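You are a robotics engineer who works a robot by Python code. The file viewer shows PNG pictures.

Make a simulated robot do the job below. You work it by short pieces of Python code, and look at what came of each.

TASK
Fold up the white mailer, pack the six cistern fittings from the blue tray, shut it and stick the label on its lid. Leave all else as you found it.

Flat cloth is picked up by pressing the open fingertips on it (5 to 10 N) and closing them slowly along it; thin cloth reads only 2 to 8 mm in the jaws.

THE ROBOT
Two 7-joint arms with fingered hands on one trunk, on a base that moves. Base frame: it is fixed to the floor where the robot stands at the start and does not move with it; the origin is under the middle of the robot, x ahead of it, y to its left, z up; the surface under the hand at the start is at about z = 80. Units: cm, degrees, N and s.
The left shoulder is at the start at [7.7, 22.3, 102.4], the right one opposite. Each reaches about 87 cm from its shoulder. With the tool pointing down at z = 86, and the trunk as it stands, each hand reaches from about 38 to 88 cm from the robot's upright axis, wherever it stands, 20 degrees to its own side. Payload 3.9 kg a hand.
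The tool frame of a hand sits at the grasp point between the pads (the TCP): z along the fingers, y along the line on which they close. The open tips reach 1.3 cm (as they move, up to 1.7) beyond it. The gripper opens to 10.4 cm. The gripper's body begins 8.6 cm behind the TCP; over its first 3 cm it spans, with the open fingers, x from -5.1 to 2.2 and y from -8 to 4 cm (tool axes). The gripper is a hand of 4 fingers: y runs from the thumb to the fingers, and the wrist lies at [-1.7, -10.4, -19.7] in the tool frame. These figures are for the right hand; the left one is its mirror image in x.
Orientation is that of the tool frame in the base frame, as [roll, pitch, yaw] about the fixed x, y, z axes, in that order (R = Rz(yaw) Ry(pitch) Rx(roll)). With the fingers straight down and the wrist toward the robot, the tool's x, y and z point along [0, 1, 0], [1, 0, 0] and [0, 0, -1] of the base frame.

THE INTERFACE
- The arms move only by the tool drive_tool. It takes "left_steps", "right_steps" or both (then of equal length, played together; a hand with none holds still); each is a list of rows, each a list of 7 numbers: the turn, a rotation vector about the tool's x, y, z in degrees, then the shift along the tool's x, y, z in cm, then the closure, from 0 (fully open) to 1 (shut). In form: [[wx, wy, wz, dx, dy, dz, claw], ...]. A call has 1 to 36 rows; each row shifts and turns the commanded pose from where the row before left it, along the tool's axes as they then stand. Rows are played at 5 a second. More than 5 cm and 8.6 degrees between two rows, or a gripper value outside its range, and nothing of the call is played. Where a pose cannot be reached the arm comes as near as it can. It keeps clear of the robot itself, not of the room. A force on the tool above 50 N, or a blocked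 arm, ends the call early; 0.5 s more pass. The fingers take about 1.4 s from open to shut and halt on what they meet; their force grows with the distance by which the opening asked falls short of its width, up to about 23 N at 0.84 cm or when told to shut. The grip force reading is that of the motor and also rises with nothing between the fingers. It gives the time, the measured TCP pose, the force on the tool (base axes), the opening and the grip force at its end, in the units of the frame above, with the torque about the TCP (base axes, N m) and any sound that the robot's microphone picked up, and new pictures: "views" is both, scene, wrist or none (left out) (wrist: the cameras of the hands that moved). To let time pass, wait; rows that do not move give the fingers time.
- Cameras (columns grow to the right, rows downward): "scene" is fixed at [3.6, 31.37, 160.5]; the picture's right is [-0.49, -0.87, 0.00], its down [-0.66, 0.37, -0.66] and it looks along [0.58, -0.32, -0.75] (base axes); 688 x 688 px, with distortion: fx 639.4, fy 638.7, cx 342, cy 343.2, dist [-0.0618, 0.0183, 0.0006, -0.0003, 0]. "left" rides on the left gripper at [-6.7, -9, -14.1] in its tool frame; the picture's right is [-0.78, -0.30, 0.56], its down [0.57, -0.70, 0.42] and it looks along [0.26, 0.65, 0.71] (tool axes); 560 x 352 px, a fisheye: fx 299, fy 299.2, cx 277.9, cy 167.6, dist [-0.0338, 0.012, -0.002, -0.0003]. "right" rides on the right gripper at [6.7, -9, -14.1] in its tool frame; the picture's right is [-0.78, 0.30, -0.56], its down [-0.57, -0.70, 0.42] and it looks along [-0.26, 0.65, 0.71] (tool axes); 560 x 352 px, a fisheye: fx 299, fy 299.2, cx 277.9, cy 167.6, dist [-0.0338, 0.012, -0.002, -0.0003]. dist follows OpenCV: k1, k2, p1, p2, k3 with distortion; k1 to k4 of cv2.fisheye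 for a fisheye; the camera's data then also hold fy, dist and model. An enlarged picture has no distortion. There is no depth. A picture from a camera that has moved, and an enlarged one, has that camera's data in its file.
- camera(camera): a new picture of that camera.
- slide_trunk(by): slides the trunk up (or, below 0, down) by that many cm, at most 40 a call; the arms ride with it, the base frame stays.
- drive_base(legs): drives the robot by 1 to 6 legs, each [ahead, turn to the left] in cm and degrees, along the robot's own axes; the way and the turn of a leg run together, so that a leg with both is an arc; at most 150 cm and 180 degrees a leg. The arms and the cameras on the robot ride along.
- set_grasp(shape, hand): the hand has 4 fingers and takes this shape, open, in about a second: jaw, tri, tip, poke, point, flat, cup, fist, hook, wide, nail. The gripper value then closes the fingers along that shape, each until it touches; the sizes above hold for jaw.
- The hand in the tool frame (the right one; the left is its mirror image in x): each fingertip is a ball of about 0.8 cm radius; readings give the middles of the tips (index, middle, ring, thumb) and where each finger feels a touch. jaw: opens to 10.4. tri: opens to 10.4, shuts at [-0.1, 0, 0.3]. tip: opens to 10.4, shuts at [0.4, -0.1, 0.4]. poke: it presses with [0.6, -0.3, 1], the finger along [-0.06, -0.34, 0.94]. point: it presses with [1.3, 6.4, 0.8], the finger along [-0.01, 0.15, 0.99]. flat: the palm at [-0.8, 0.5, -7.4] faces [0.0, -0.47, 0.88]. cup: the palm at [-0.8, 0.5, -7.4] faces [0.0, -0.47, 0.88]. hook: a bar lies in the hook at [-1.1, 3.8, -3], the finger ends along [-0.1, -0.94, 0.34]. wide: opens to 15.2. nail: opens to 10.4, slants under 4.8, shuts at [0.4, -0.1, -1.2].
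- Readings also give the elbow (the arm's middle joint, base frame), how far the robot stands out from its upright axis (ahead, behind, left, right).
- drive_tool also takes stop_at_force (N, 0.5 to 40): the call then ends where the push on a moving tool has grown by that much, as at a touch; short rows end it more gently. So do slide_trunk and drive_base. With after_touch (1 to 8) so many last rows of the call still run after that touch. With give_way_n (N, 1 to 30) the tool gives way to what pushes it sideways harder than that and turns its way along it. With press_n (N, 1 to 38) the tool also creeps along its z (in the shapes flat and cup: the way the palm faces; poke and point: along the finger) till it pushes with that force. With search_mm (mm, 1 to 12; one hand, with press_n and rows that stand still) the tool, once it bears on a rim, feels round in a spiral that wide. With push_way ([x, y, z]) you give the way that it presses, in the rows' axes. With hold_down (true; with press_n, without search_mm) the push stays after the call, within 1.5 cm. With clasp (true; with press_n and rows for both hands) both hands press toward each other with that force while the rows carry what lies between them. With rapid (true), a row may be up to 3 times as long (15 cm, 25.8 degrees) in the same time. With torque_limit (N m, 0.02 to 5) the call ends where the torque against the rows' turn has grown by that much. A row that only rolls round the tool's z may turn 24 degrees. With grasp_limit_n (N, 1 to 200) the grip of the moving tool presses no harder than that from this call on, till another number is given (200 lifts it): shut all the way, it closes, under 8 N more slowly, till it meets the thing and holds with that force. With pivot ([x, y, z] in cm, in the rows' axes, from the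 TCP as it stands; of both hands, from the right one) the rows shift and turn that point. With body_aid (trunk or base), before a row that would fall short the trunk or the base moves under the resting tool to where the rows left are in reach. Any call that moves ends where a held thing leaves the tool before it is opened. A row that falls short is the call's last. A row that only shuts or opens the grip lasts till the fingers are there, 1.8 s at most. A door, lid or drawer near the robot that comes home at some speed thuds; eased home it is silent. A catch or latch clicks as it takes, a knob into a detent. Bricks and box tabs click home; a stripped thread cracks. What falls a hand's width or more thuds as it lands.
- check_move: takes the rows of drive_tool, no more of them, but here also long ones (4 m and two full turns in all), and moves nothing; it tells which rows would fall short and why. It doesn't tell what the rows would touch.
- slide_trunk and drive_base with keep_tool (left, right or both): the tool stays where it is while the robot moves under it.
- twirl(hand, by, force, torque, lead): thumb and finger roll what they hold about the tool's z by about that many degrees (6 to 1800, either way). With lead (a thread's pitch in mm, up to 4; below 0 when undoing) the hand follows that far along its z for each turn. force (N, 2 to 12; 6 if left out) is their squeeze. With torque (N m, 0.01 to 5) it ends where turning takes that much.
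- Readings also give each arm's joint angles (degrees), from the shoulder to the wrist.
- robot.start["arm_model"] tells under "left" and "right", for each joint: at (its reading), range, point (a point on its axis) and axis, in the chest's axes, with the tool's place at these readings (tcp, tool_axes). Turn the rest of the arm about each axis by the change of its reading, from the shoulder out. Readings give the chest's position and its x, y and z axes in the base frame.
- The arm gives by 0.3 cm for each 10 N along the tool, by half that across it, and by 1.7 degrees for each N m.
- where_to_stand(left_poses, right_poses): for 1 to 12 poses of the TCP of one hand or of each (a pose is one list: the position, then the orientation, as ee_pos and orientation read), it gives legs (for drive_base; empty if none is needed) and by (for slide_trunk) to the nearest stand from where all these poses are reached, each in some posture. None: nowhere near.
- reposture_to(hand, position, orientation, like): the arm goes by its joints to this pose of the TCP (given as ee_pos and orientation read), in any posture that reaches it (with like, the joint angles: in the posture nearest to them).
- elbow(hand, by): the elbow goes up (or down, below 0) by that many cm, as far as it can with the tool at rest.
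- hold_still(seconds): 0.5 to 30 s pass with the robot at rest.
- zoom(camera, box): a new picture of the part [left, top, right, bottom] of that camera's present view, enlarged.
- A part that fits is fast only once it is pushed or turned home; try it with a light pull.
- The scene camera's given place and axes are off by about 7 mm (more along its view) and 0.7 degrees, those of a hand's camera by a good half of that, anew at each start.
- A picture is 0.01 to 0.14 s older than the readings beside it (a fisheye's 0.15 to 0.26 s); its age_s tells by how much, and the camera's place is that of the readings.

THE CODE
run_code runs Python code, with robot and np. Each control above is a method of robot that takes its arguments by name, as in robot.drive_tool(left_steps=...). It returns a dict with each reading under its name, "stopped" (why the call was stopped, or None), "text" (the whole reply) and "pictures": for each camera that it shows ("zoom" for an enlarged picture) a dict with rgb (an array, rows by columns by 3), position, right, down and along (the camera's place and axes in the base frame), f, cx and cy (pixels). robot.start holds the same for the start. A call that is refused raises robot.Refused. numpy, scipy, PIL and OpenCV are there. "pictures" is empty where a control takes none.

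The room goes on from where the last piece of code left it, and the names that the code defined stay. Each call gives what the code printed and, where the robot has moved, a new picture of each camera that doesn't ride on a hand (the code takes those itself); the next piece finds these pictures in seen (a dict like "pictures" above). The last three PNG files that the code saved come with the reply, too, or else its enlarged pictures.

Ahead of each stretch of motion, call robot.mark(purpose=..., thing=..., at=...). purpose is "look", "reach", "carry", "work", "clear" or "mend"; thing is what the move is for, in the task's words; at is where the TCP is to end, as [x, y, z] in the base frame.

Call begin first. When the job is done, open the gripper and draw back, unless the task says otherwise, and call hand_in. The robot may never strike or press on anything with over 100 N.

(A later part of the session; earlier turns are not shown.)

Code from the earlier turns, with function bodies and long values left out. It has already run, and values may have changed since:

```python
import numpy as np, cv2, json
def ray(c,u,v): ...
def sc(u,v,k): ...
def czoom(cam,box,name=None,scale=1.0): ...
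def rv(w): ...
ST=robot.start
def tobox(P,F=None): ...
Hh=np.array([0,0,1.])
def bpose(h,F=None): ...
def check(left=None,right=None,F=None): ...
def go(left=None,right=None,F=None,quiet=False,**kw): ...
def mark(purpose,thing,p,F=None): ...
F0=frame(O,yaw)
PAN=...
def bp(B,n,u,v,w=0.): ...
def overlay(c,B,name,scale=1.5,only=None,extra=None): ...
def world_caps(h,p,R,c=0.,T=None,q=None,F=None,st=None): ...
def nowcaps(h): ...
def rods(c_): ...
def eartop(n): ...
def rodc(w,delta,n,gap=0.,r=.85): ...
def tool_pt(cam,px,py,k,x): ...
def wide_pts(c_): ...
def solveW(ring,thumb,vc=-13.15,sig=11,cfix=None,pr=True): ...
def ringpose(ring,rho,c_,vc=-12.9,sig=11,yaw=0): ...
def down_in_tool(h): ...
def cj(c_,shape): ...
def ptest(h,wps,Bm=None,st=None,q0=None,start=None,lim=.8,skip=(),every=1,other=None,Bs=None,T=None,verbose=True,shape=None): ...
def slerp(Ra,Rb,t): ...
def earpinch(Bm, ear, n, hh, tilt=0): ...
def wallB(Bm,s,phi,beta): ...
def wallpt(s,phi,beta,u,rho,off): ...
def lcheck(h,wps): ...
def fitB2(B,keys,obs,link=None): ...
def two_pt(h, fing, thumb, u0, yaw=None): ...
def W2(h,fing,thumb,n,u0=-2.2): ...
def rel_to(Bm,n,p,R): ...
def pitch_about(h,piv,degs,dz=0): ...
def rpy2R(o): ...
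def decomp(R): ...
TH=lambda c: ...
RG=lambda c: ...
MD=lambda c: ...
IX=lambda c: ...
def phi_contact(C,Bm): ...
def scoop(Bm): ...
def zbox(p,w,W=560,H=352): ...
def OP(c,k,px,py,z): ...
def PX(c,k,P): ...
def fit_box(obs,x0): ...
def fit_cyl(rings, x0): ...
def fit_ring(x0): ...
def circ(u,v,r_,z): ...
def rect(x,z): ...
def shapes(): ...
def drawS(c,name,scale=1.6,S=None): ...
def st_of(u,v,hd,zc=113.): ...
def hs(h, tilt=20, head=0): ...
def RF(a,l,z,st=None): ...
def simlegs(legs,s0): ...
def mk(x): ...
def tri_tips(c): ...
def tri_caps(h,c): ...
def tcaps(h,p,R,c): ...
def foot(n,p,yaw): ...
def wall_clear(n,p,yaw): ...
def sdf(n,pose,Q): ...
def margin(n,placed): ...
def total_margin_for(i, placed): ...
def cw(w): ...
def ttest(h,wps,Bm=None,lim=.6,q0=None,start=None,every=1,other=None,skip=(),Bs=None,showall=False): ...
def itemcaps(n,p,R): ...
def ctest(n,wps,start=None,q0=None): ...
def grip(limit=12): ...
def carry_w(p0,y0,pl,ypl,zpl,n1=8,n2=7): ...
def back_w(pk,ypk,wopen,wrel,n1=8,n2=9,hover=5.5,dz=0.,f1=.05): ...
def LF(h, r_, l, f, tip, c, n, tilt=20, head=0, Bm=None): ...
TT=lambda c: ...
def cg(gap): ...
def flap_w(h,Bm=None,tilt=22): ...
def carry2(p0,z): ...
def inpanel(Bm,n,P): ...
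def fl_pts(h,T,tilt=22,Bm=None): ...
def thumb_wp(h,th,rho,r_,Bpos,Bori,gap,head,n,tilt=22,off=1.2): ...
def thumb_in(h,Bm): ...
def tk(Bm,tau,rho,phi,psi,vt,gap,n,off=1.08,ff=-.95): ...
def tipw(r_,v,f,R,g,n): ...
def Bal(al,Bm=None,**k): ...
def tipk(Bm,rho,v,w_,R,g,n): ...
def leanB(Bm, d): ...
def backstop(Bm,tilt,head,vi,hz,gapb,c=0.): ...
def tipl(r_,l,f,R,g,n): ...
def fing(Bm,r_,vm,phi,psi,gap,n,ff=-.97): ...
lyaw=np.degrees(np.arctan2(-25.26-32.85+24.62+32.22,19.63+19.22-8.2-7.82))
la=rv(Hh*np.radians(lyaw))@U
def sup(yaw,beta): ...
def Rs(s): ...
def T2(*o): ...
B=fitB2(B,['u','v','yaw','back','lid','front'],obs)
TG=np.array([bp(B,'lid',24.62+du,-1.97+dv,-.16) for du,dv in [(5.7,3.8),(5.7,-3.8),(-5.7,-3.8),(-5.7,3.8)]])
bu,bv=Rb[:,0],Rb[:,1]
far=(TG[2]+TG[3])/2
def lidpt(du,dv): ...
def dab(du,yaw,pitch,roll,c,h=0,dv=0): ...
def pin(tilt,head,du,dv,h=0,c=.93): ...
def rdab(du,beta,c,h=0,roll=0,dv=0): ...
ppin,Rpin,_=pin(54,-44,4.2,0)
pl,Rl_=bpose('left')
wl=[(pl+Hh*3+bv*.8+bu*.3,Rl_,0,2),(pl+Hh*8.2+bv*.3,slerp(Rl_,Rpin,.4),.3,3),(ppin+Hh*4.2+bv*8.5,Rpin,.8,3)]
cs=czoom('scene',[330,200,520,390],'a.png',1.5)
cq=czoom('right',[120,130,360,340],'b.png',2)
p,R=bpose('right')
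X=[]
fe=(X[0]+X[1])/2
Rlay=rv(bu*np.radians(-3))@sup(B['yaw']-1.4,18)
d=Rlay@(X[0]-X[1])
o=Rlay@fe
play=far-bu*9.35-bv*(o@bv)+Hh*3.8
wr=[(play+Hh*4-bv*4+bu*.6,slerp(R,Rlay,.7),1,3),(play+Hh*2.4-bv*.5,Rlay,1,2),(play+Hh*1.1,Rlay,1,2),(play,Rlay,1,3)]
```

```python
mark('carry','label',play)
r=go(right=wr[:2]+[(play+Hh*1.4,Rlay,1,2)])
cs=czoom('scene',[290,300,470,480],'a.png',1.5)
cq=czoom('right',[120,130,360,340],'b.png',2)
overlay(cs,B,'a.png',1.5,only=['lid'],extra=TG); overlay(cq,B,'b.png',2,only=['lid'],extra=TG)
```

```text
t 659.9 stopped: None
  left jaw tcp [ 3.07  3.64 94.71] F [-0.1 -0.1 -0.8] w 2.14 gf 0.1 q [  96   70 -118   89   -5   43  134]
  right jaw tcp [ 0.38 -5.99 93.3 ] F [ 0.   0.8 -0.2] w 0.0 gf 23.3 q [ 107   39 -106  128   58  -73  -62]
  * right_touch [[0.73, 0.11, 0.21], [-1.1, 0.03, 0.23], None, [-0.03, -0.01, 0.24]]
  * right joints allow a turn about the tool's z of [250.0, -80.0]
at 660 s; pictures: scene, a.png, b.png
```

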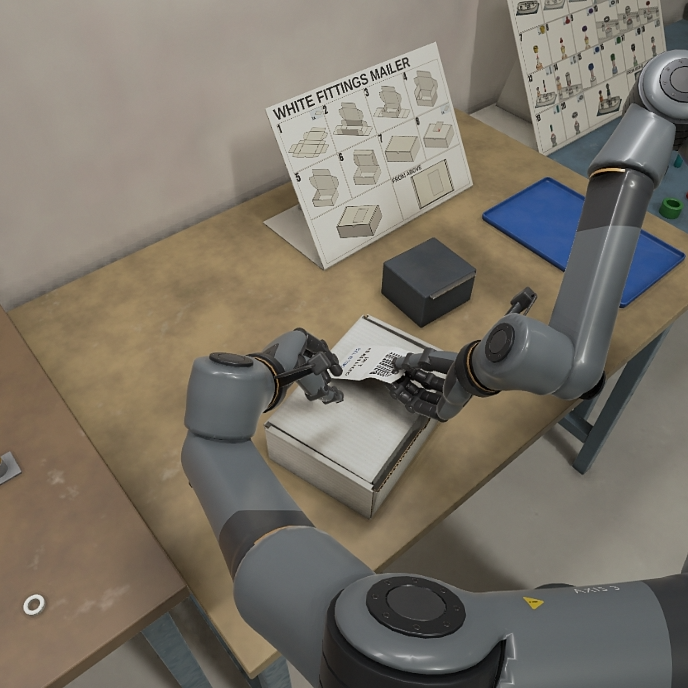

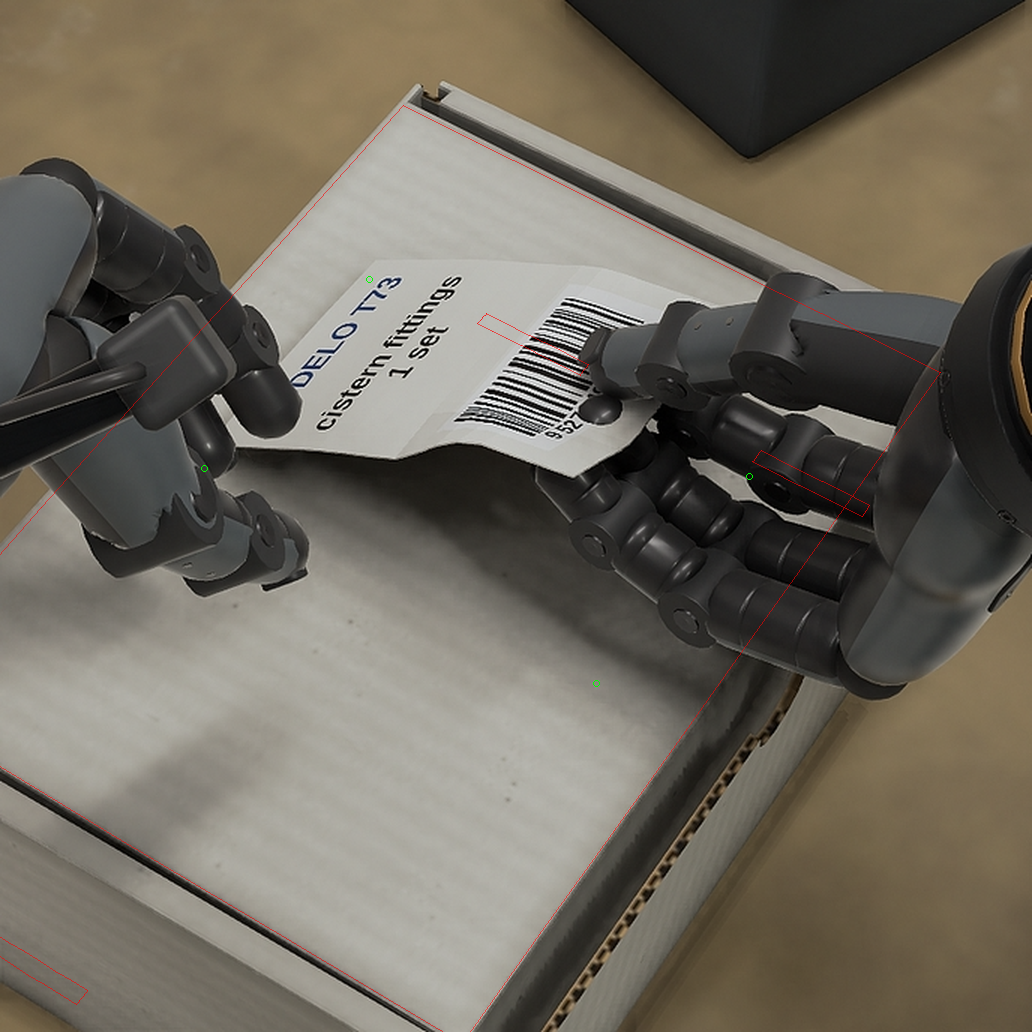

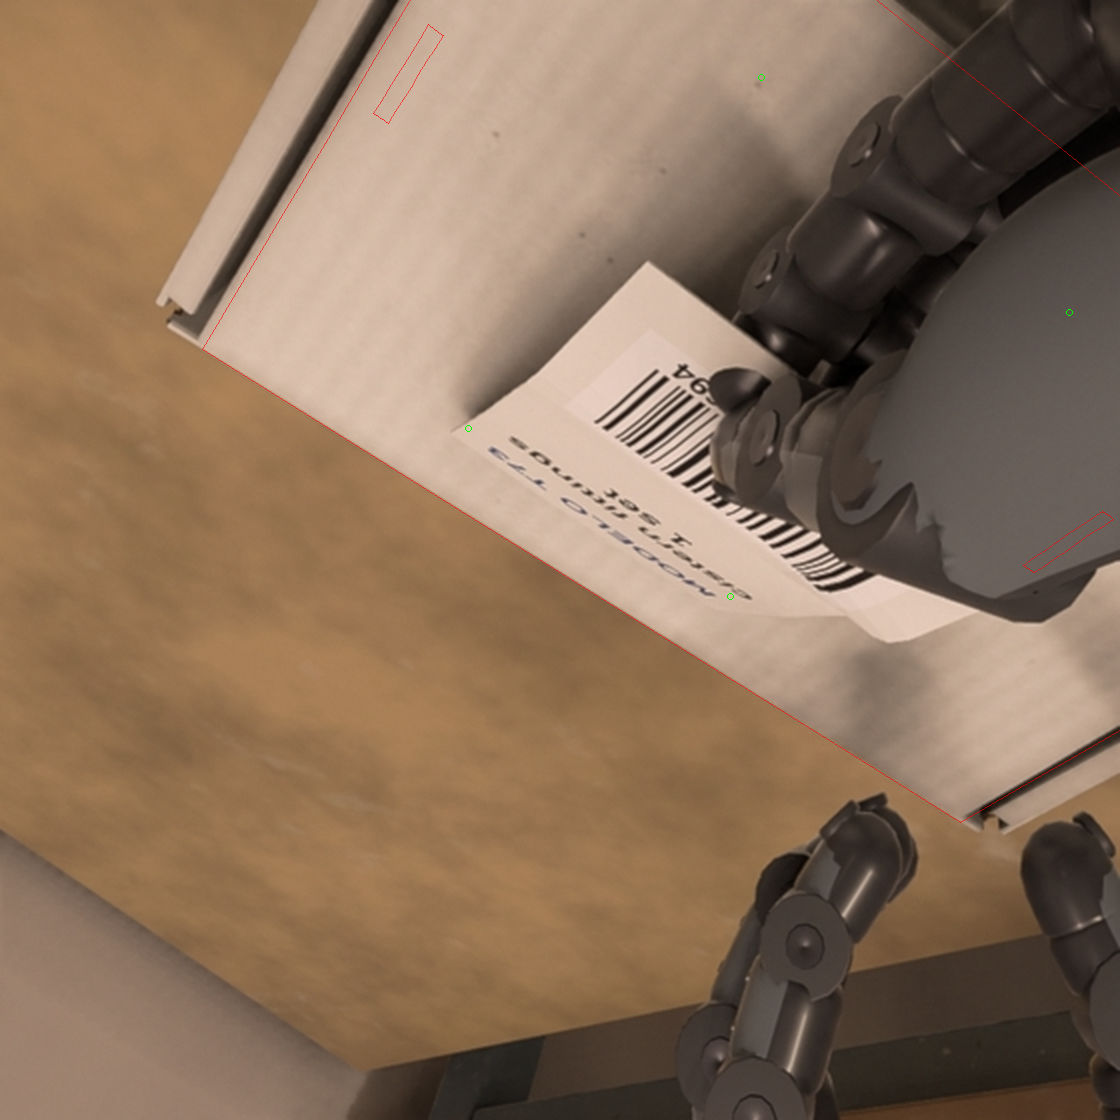

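```python
ppin,Rpin,_=pin(54,-44,4.3,0,c=.9)
wr=[(play,Rlay,1,4)]
wl=[(ppin+Hh*3.4+bv*3,Rpin,.9,3),(ppin+Hh*2.0,Rpin,.9,2),(ppin+Hh*.35,Rpin,.9,3)]
Cr=world_caps('right',play,Rlay,1,None,np.array(ST['right_joint angles'],float))
q,P=ttest('left',wl,lim=2,other=Cr)
mark('work','label',ppin)
r=go(left=wl,right=wr)
cs=czoom('scene',[290,300,470,480],None,1.5); cq=czoom('right',[120,130,360,340],None,2)
overlay(cs,B,'a.png',1.5,only=['lid'],extra=TG); overlay(cq,B,'b.png',2,only=['lid'],extra=TG)
```

```text
3 [ 5.1 -3.5 93.4] [  94   61 -113   89   -8   35  141]  | thT/OTHER:1.3
4 [ 5.4 -4.5 92.6] [  94   60 -114   88   -7   34  140]  | thT/OTHER:1.0 th2/OTHER:1.9
5 [ 5.4 -4.5 91.9] [  93   59 -114   88   -7   34  139]  | thT/OTHER:1.1 ringT/lid:1.4 th2/OTHER:1.7
6 [ 5.4 -4.5 91.3] [  92   59 -114   88   -6   33  138]  | ringT/lid:0.8 thT/OTHER:1.2 th2/OTHER:1.6 midT/lid:1.6
7 [ 5.4 -4.5 91. ] [  92   59 -114   88   -6   33  138]  | ringT/lid:0.4 midT/lid:1.3 thT/OTHER:1.4 th2/OTHER:1.5 ring2/lid:1.8
rows 8 end q [  92   59 -114   88   -6   33  138] max dq 3
t 662.0 stopped: None
  left jaw tcp [ 5.23 -4.52 91.13] F [ 2.1 -0.2  1.7] w 1.03 gf 0.1 q [  93   59 -116   89   -4   32  137]
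  right jaw tcp [ 4.000e-02 -5.640e+00  9.178e+01] F [-0.6 -0.7 -0.9] w 0.0 gf 22.9 q [ 105   38 -107  127   56  -72  -61]
  * left_touch [None, None, None, [-0.42, -1.58, 1.3]]
  * right_touch [[0.75, 0.11, 0.28], [-1.09, 0.03, 0.32], None, [0.03, 0.01, 0.15]]
  * left joints allow a turn about the tool's z of [80.0, -30.0]
  * right joints allow a turn about the tool's z of [250.0, -80.0]
at 662 s; pictures: scene, a.png, b.png
```

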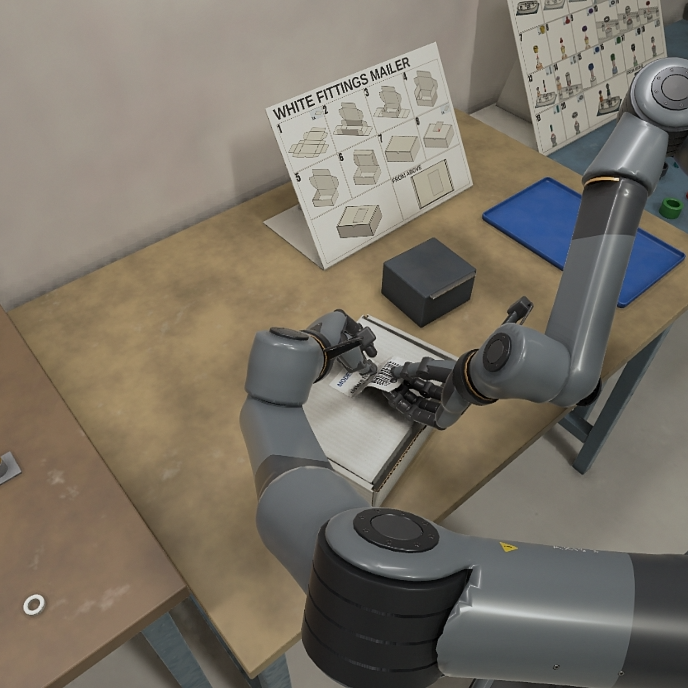

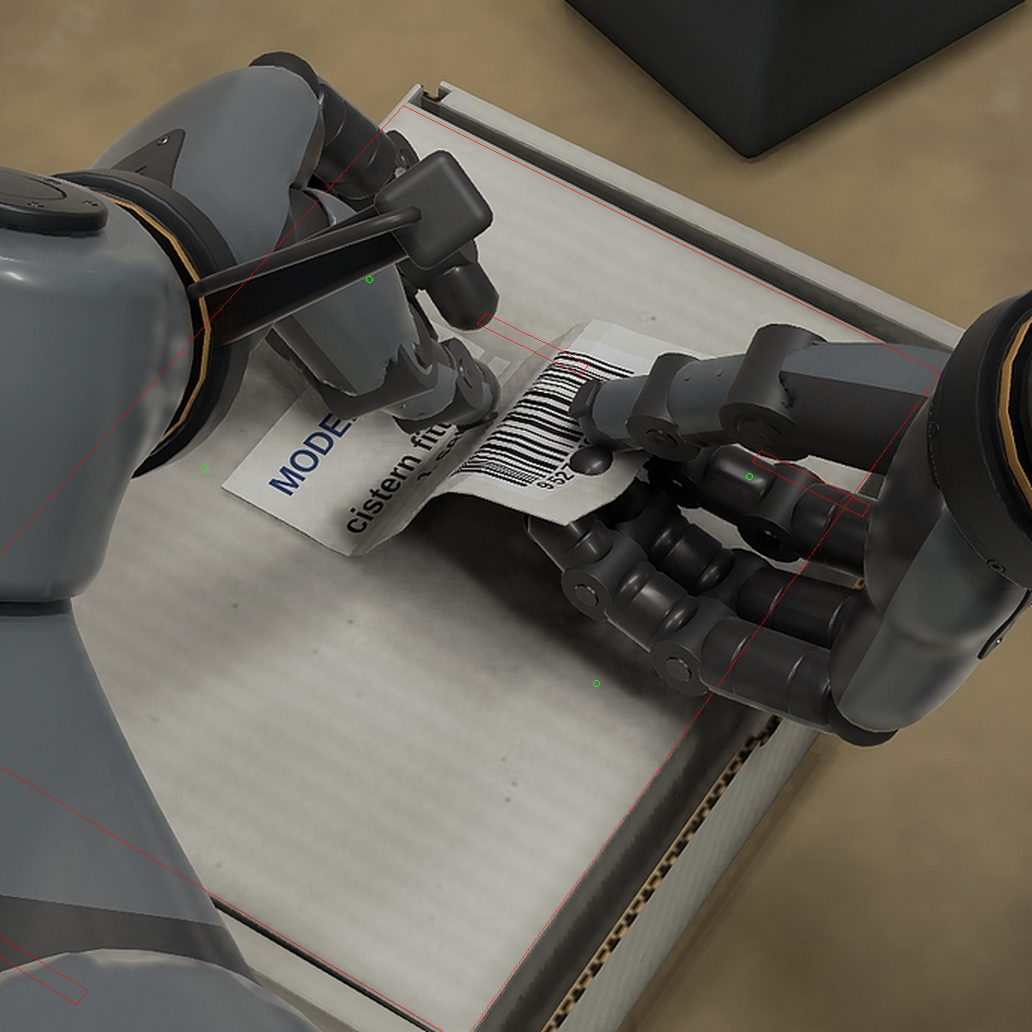

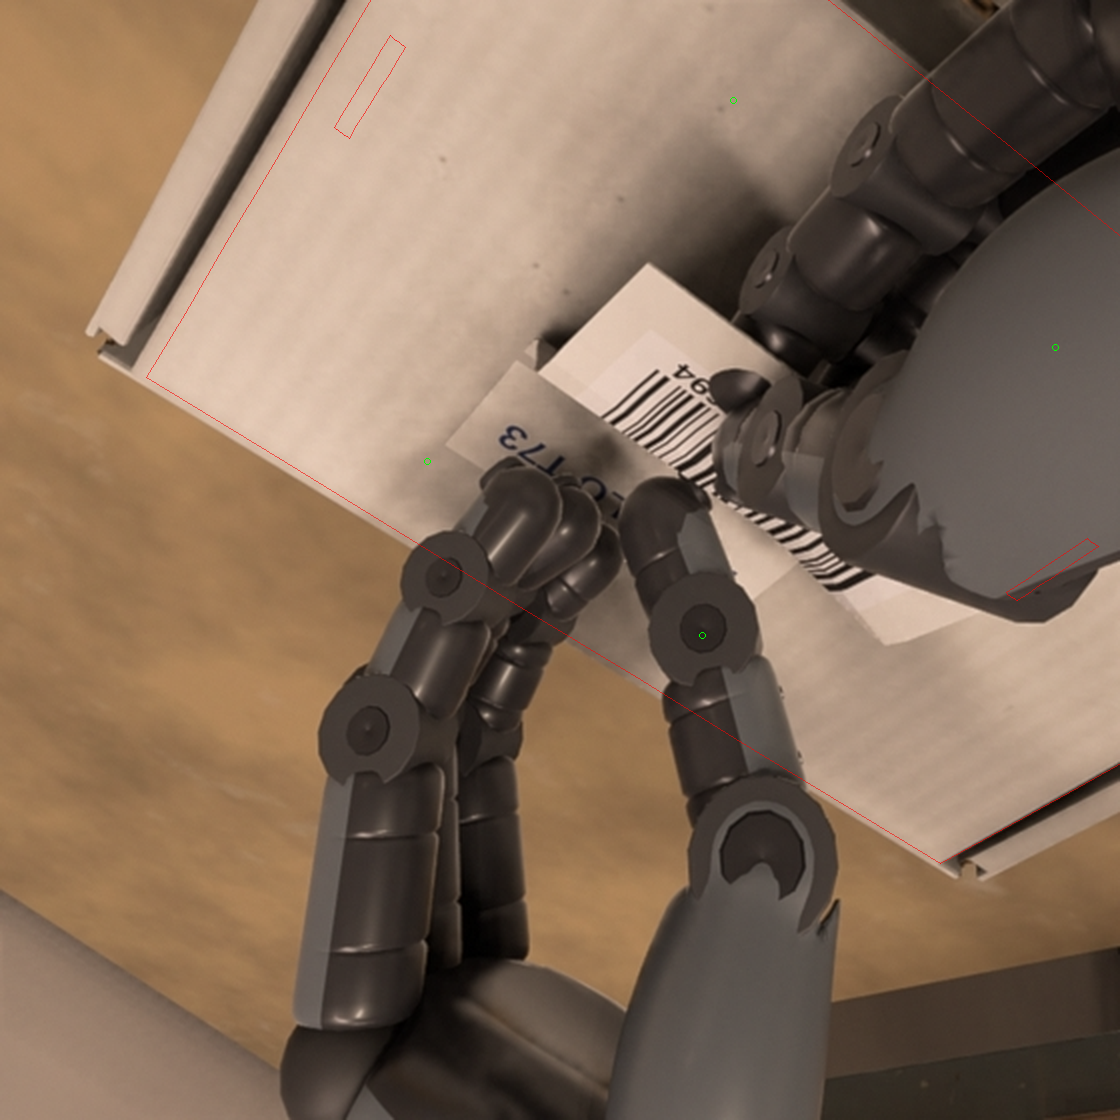

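```python
def onlid(c,k,x,y):
    z=88.0
    for _ in range(3):
        P=OP(c,k,x,y,z); X_=inpanel(B,'lid',P); z=bp(B,'lid',X_[0],X_[1],-.2)[2]
    return np.round([24.62-X_[0],X_[1]+1.97],2)
print('BL',onlid(cs,1.5,223,487),'kinkL',onlid(cs,1.5,350,556),'BR',onlid(cq,2,446,444),'kinkR',onlid(cq,2,515,361))
print('lid corner by right cam',onlid(cq,2,146,374))
p,R=bpose('left'); print([np.round(inpanel(B,'lid',p+R@np.array(t))*[-1,1,-1]+[24.62,1.97,-.17],2) for t in ST['left_fingertips']])
cz=czoom('left',[140,20,420,260],'c.png',2)
```

```text
BL [4.97 4.05] kinkL [1.21 4.03] BR [ 4.89 -3.74] kinkR [ 1.85 -3.76]
lid corner by right cam [ 8.01 -9.76]
[array([ 1.91, -2.29,  3.31]), array([ 2.97, -1.24,  2.18]), array([4.22, 0.06, 1.33]), array([0.48, 0.02, 3.09])]
at 662 s; pictures: c.png
```

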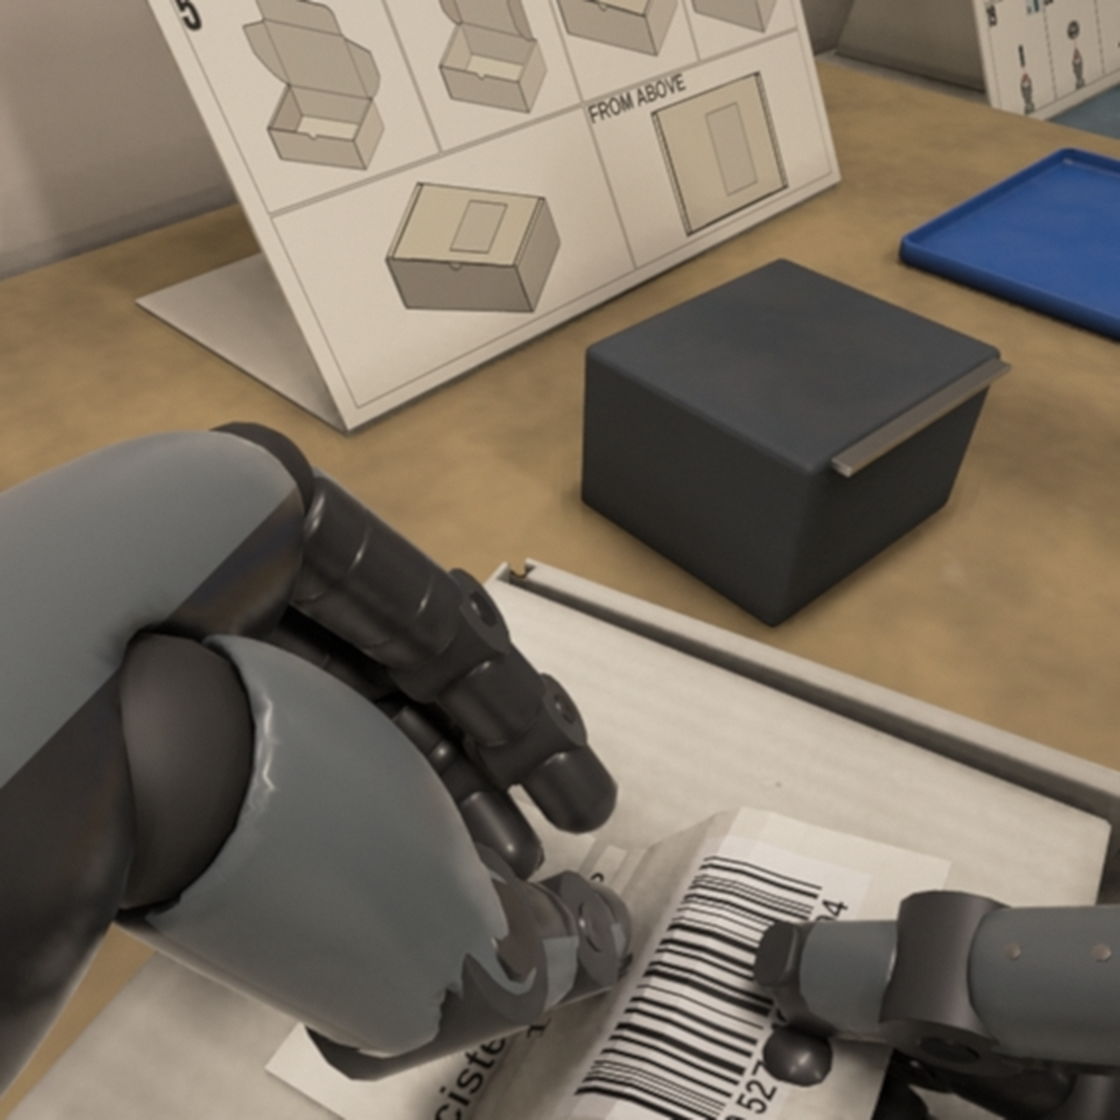

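```python
pl,Rl_=bpose('left'); p,R=bpose('right')
mark('carry','label',p+bu*.7)
r=go(left=[(pl+bu*1.0,Rl_,.9,3)],right=[(p+bu*.72-bv*.15,R,1,3)])
cs=czoom('scene',[290,300,470,480],None,1.5); cq=czoom('right',[120,130,360,340],None,2)
overlay(cs,B,'a.png',1.5,only=['lid'],extra=TG); overlay(cq,B,'b.png',2,only=['lid'],extra=TG)
```

```text
t 663.2 stopped: None
  left jaw tcp [ 6.14 -4.23 91.12] F [-0.5  0.9  1.1] w 1.03 gf 0.1 q [  93   57 -116   86   -3   34  136]
  right jaw tcp [ 0.58 -5.58 91.74] F [-2.2  1.4  0.4] w 0.0 gf 22.7 q [ 105   38 -107  126   55  -71  -62]
  * left_touch [None, None, None, [-0.36, -1.94, 1.37]]
  * right_touch [[0.76, 0.09, 0.15], [-1.06, 0.02, 0.21], None, [-0.06, 0.01, 0.41]]
  * left joints allow a turn about the tool's z of [80.0, -30.0]
  * right joints allow a turn about the tool's z of [250.0, -80.0]
at 663 s; pictures: scene, a.png, b.png
```

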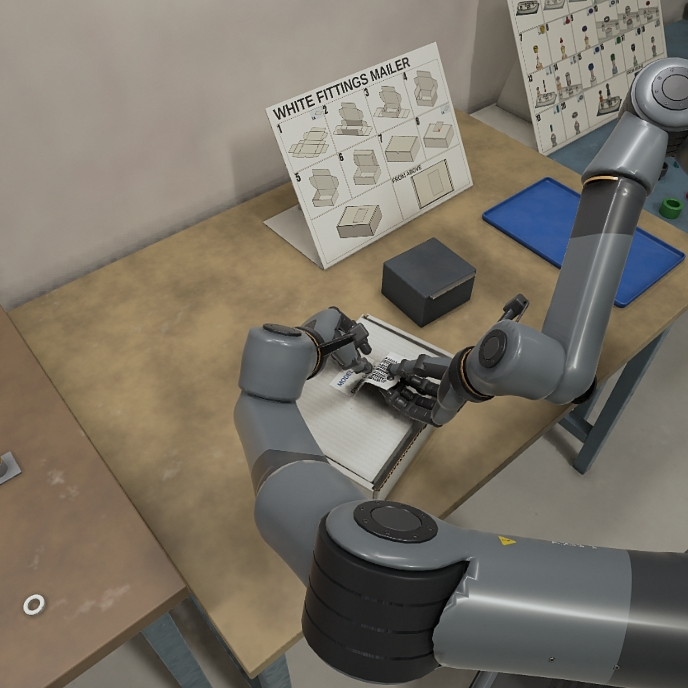

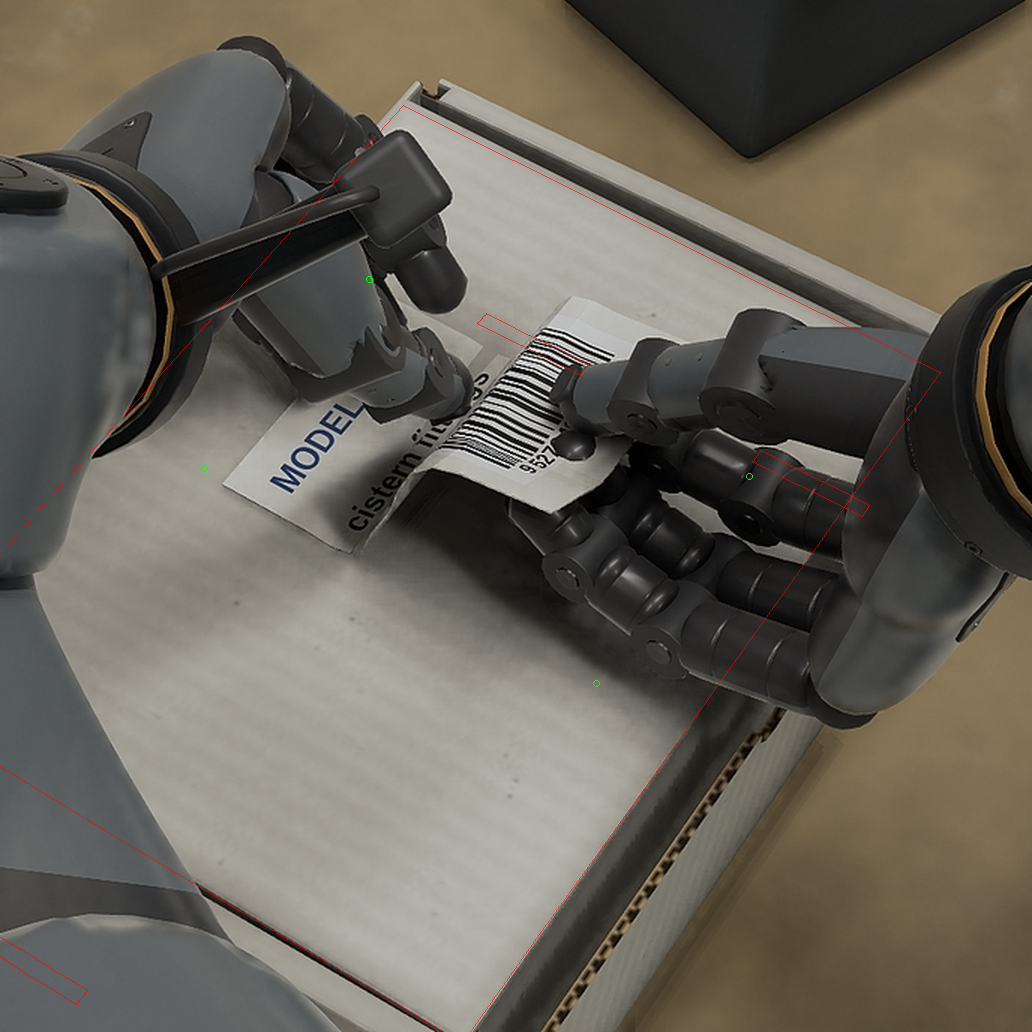

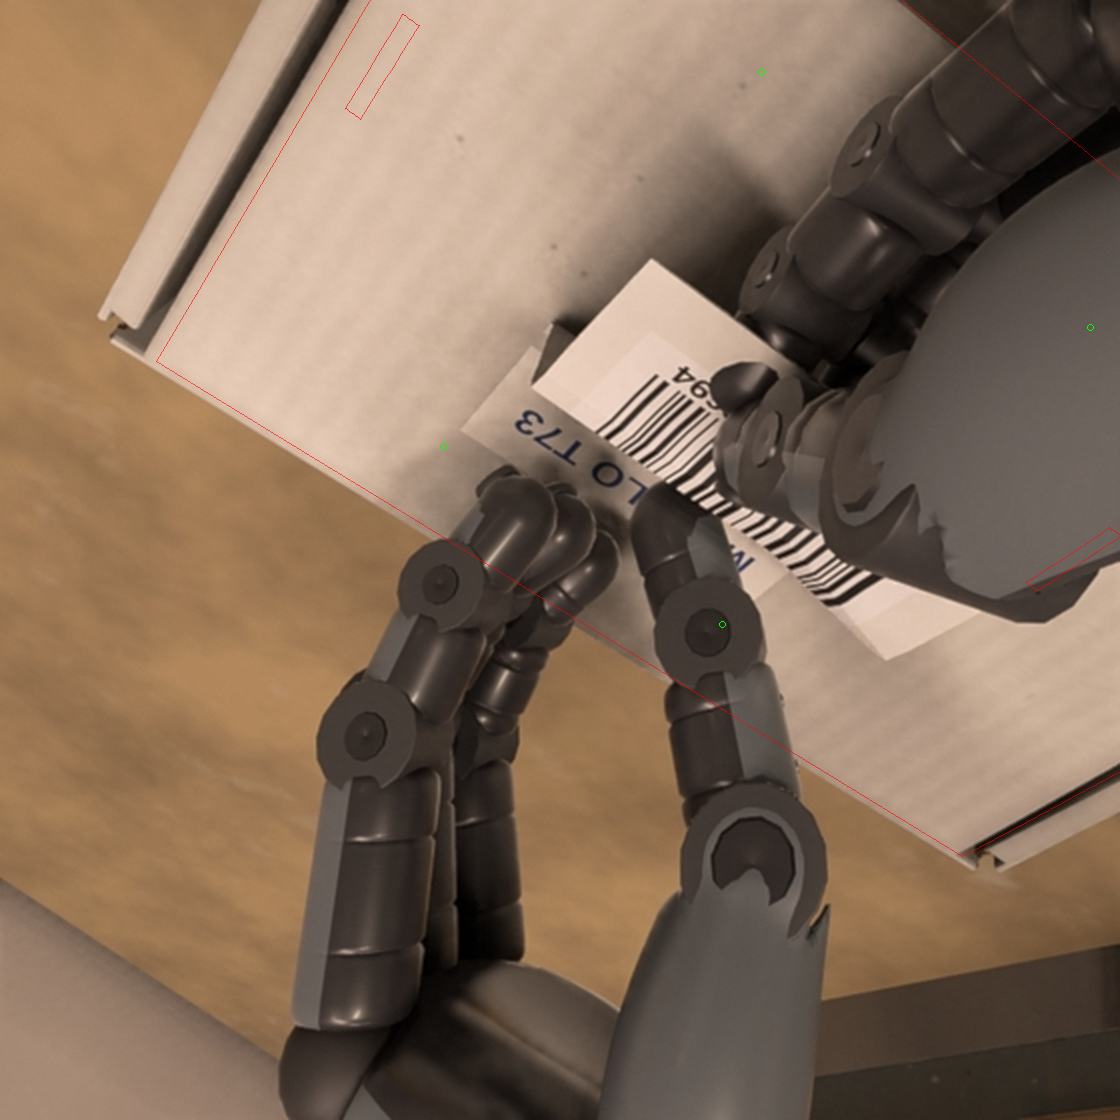

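```python
pl,Rl_=bpose('left'); p,R=bpose('right')
wl=[(pl+Hh*2.2+bu*.8+bv*1.2,Rl_,.9,2),(pl+Hh*6+bv*8,Rl_,.6,3),(np.array([-4,17,101.]),Rl_,0,5)]
p1=p-bu*1.35+bv*.1
wr=[(p1,R,1,3),(p1+Hh*.25,R,cw(1.3),3),(p1+Hh*.45-bu*1.8,R,cw(1.6),2),(p1+Hh*.6-bu*3.8,R,cw(1.9),2)]
q,P=ttest('left',wl,lim=3,other=nowcaps('right'),skip=list(PAN))
q,P=ttest('right',wr,lim=1.0)
check(left=wl,right=wr)
```

```text
0 [ 6.4 -3.6 92.2] [  93   58 -114   85   -6   36  139]  | thT/OTHER:2.0 th2/OTHER:2.9
1 [ 6.6 -2.9 93.3] [  93   59 -113   84   -7   38  140]  | thT/OTHER:2.7
rows 10 end q [ 83  90 -97  86 -21  64 139] max dq 5
0 [ 0.2 -5.7 91.7] [ 100   39 -103  126   53  -76  -64]  | ring1/front:0.8 ring2/front:0.9 mid1/front:0.9
1 [-0.4 -5.8 91.7] [  98   39 -101  127   52  -78  -64]  | ring1/front:0.6 mid1/front:0.7 ring2/front:0.7 mid2/front:0.8 idx1/front:0.9
2 [-0.7 -5.9 91.7] [  97   39 -101  128   52  -79  -64]  | mid1/front:0.6 ring1/front:0.6 mid2/front:0.7 ring2/front:0.7 idx1/front:0.9
3 [-0.7 -5.9 91.8] [  97   39 -101  128   52  -79  -64]  | mid1/front:0.6 ring1/front:0.6 mid2/front:0.7 ring2/front:0.7 idx1/front:0.9 idx2/front:1.0
4 [-0.7 -5.9 91.9] [  97   39 -100  128   52  -79  -64]  | mid1/front:0.5 ring1/front:0.6 mid2/front:0.6 ring2/front:0.7 idx1/front:0.8 idx2/front:0.9
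5 [-0.7 -5.9 92. ] [  97   39 -100  128   52  -79  -64]  | mid1/front:0.5 ring1/front:0.6 mid2/front:0.6 ring2/front:0.7 idx1/front:0.8 idx2/front:0.9
6 [-1.4 -6.1 92.1] [  98   39 -100  129   52  -79  -63]  | mid1/front:0.7 mid2/front:0.8 ring2/front:0.9 ring1/front:0.9
rows 10 end q [ 100   39 -102  134   53  -81  -58] max dq 2
left 10 rows; max step 3.92 max turn 0.0
right 10 rows; max step 1.14 max turn 0.0
every row is in reach
left fingertips at the last pose, as now bent (base frame): [[41.1, 17.6, 101.2], [41.5, 19.0, 100.0], [42.1, 20.8, 99.2], [38.5, 19.1, 100.8]]
right fingertips at the last pose, as now bent (base frame): [[44.6, -5.2, 91.9], [43.8, -3.6, 91.8], [42.8, -2.0, 92.1], [44.5, -4.4, 92.9]]
at 663 s; pictures: scene
```

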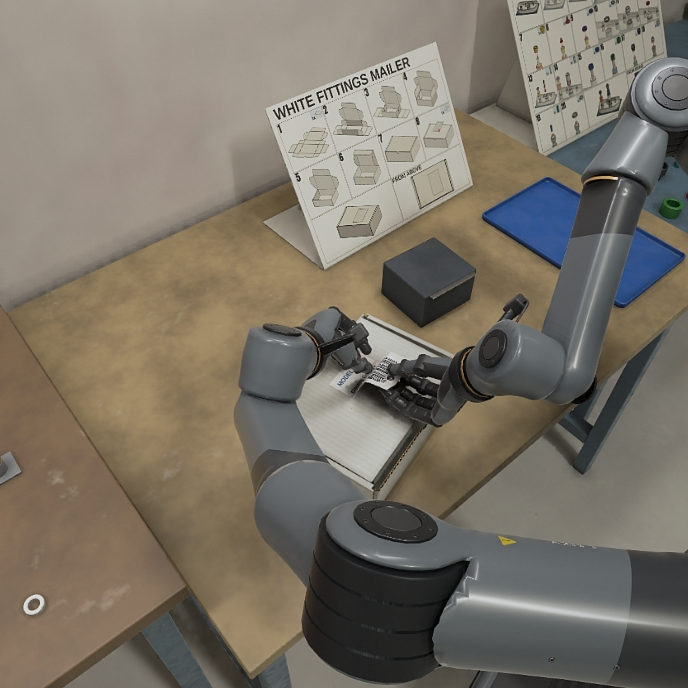

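```python
wr[-1]=(p1+Hh*.6-bu*3.4,R,cw(1.9),2)
mark('clear','label',wr[-1][0])
r=go(left=wl,right=wr)
cs=czoom('scene',[290,300,470,480],None,1.5); cq=czoom('right',[120,100,400,352],None,2)
overlay(cs,B,'a.png',1.5,only=['lid'],extra=TG); overlay(cq,B,'b.png',2,only=['lid'],extra=TG)
```

```text
t 665.7 stopped: None
  left jaw tcp [ -3.82  16.98 100.88] F [ 1.2 -0.5 -0.1] w 9.01 gf 0.1 q [ 101   89 -121   88  -12   61  132]
  right jaw tcp [-3.83 -6.81 92.44] F [ 0.2 -0.3 -0.3] w 2.14 gf 0.1 q [ 106   38 -106  133   55  -76  -56]
  * right_touch [[0.84, 1.48, 0.42], None, None, None]
  * left joints allow a turn about the tool's z of [70.0, -30.0]
  * right joints allow a turn about the tool's z of [260.0, -80.0]
at 666 s; pictures: scene, a.png, b.png
```

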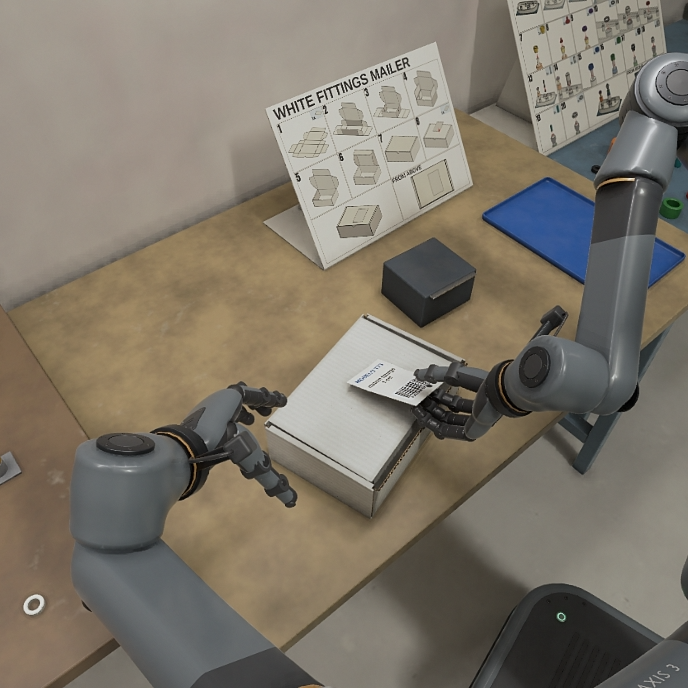

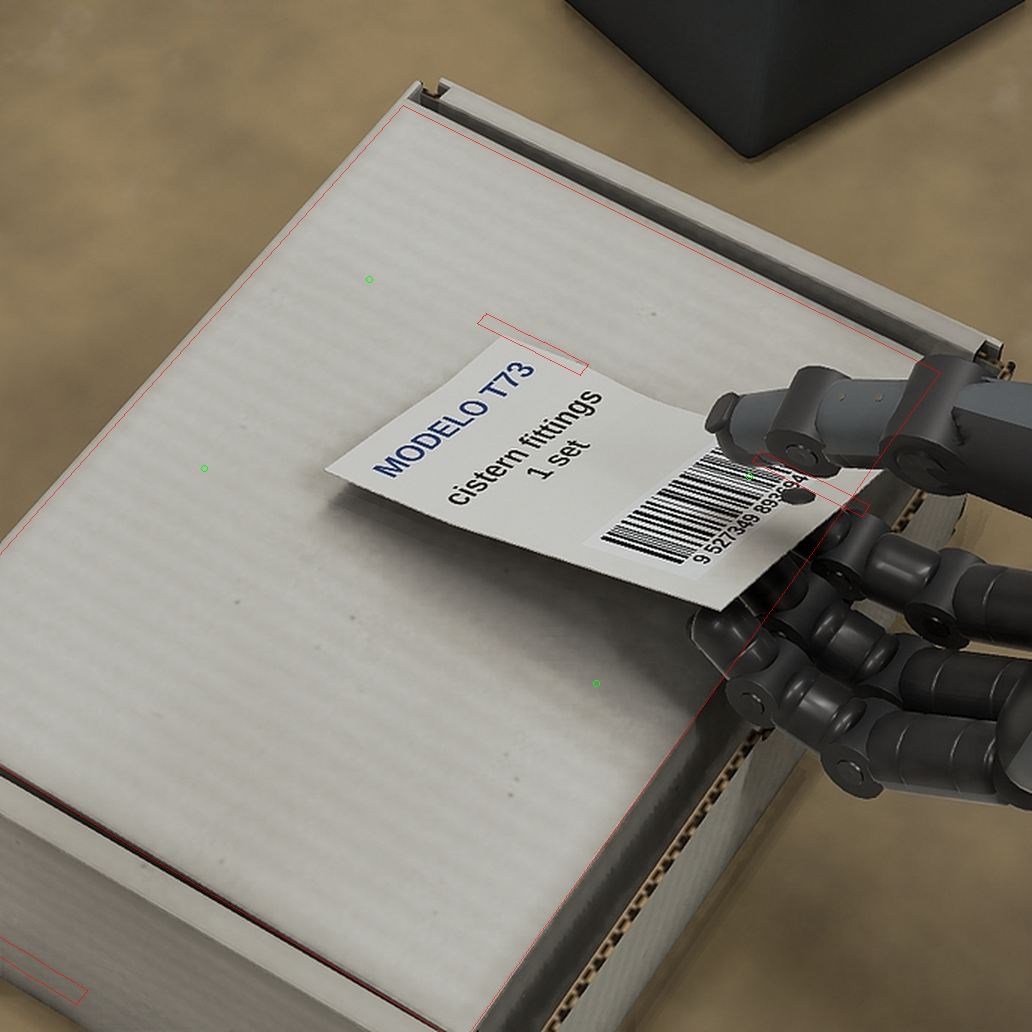

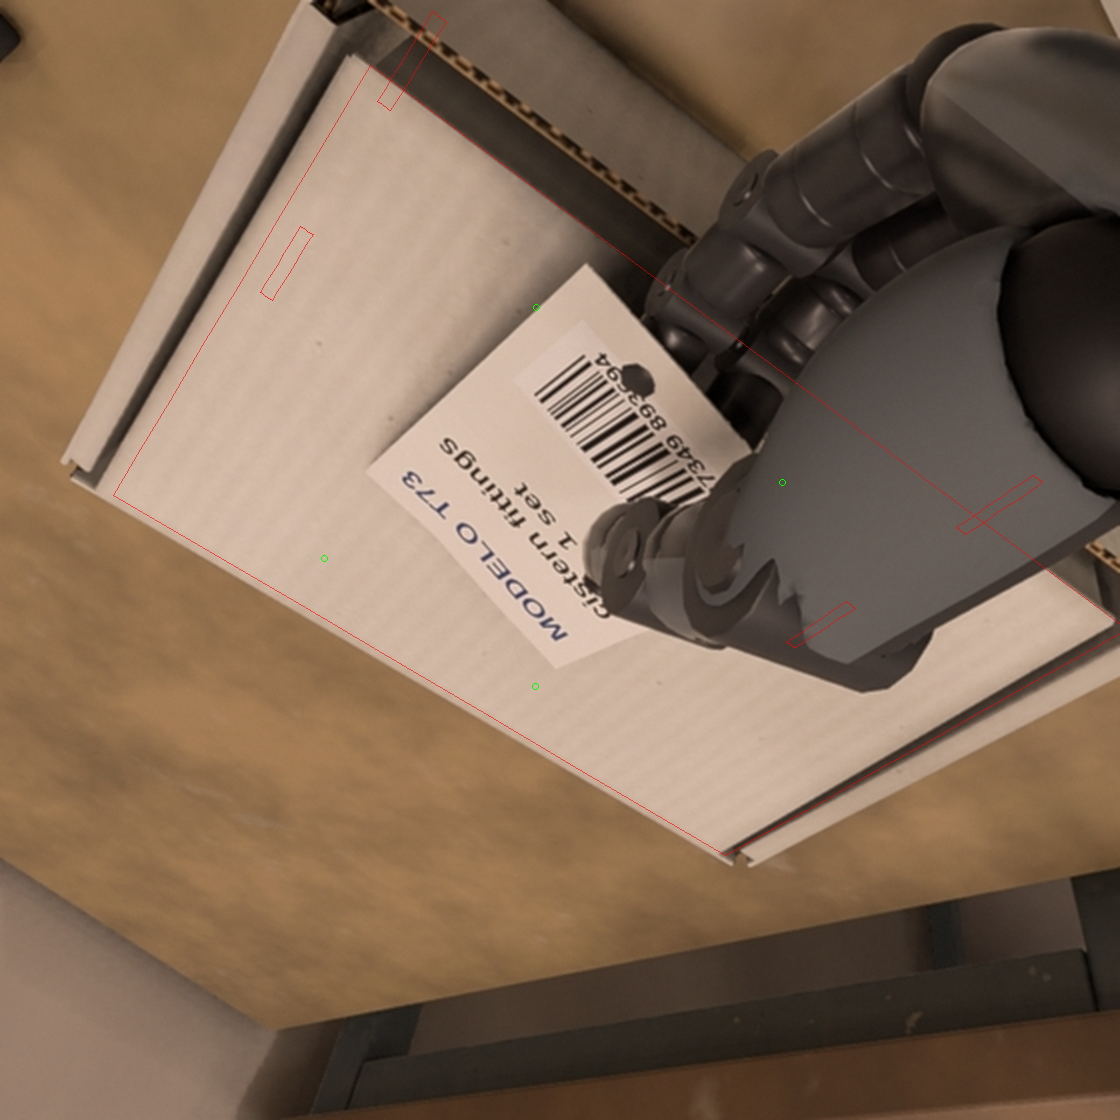

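```python
p,R=bpose('right'); X={}
def lidc(P): X_=inpanel(B,'lid',P); return np.round([24.62-X_[0],X_[1]+1.97,-X_[2]-.17],2)
for n,a,b in [('BL',(325,469),(558,667)),('BR',(503,335),(367,468)),('idx',(796,496),(638,380))]:
    P,e=T2((cs,1.5,*a),(cq,2,*b)); X[n]=R.T@(P-p); print(n,lidc(P),e,np.round(X[n],2))
from scipy.optimize import least_squares
def rp(c,k,x,y,t): return tobox(np.array(c['position'])+ray(c,*sc(x,y,k))*t,F0)
BLw,BRw=p+R@X['BL'],p+R@X['BR']
for n,c,k,xy,A_,t0 in [('FL',cs,1.5,(722,609),BLw,85),('FR',cq,2,(587,264),BRw,17)]:
    Iw=p+R@X['idx']; nrm=np.cross(BLw-BRw,Iw-BRw); nrm/=np.linalg.norm(nrm)
    s_=least_squares(lambda t:[(rp(c,k,*xy,t[0])-Iw)@nrm],[t0]); P=rp(c,k,*xy,s_.x[0]); X[n]=R.T@(P-p); print(n,lidc(P),np.round(X[n],2),np.linalg.norm(P-A_))
print(ST['right_fingertips'])
cz=czoom('left',[200,40,520,330],'c.png',2)
```

```text
BL [2.69 2.99 1.38] [0.03 0.03] [-3.76 -0.44 10.83]
BR [ 1.97 -4.46 -0.33] [0.03 0.03] [ 3.62  1.7  10.96]
idx [-7.69 -1.72  2.97] [0.03 0.03] [1.22 1.64 0.67]
FL [-8.23  3.18  4.37] [-3.59  0.3  -0.47] 11.321831160230888
FR [-8.98 -4.    2.74] [ 3.51  2.37 -0.39] 11.37619070537487
[[0.93, 2.12, 0.45], [-1.14, 1.67, 0.43], [-3.16, 1.83, -0.03], [0.0, -1.81, 0.31]]
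at 666 s; pictures: c.png
```

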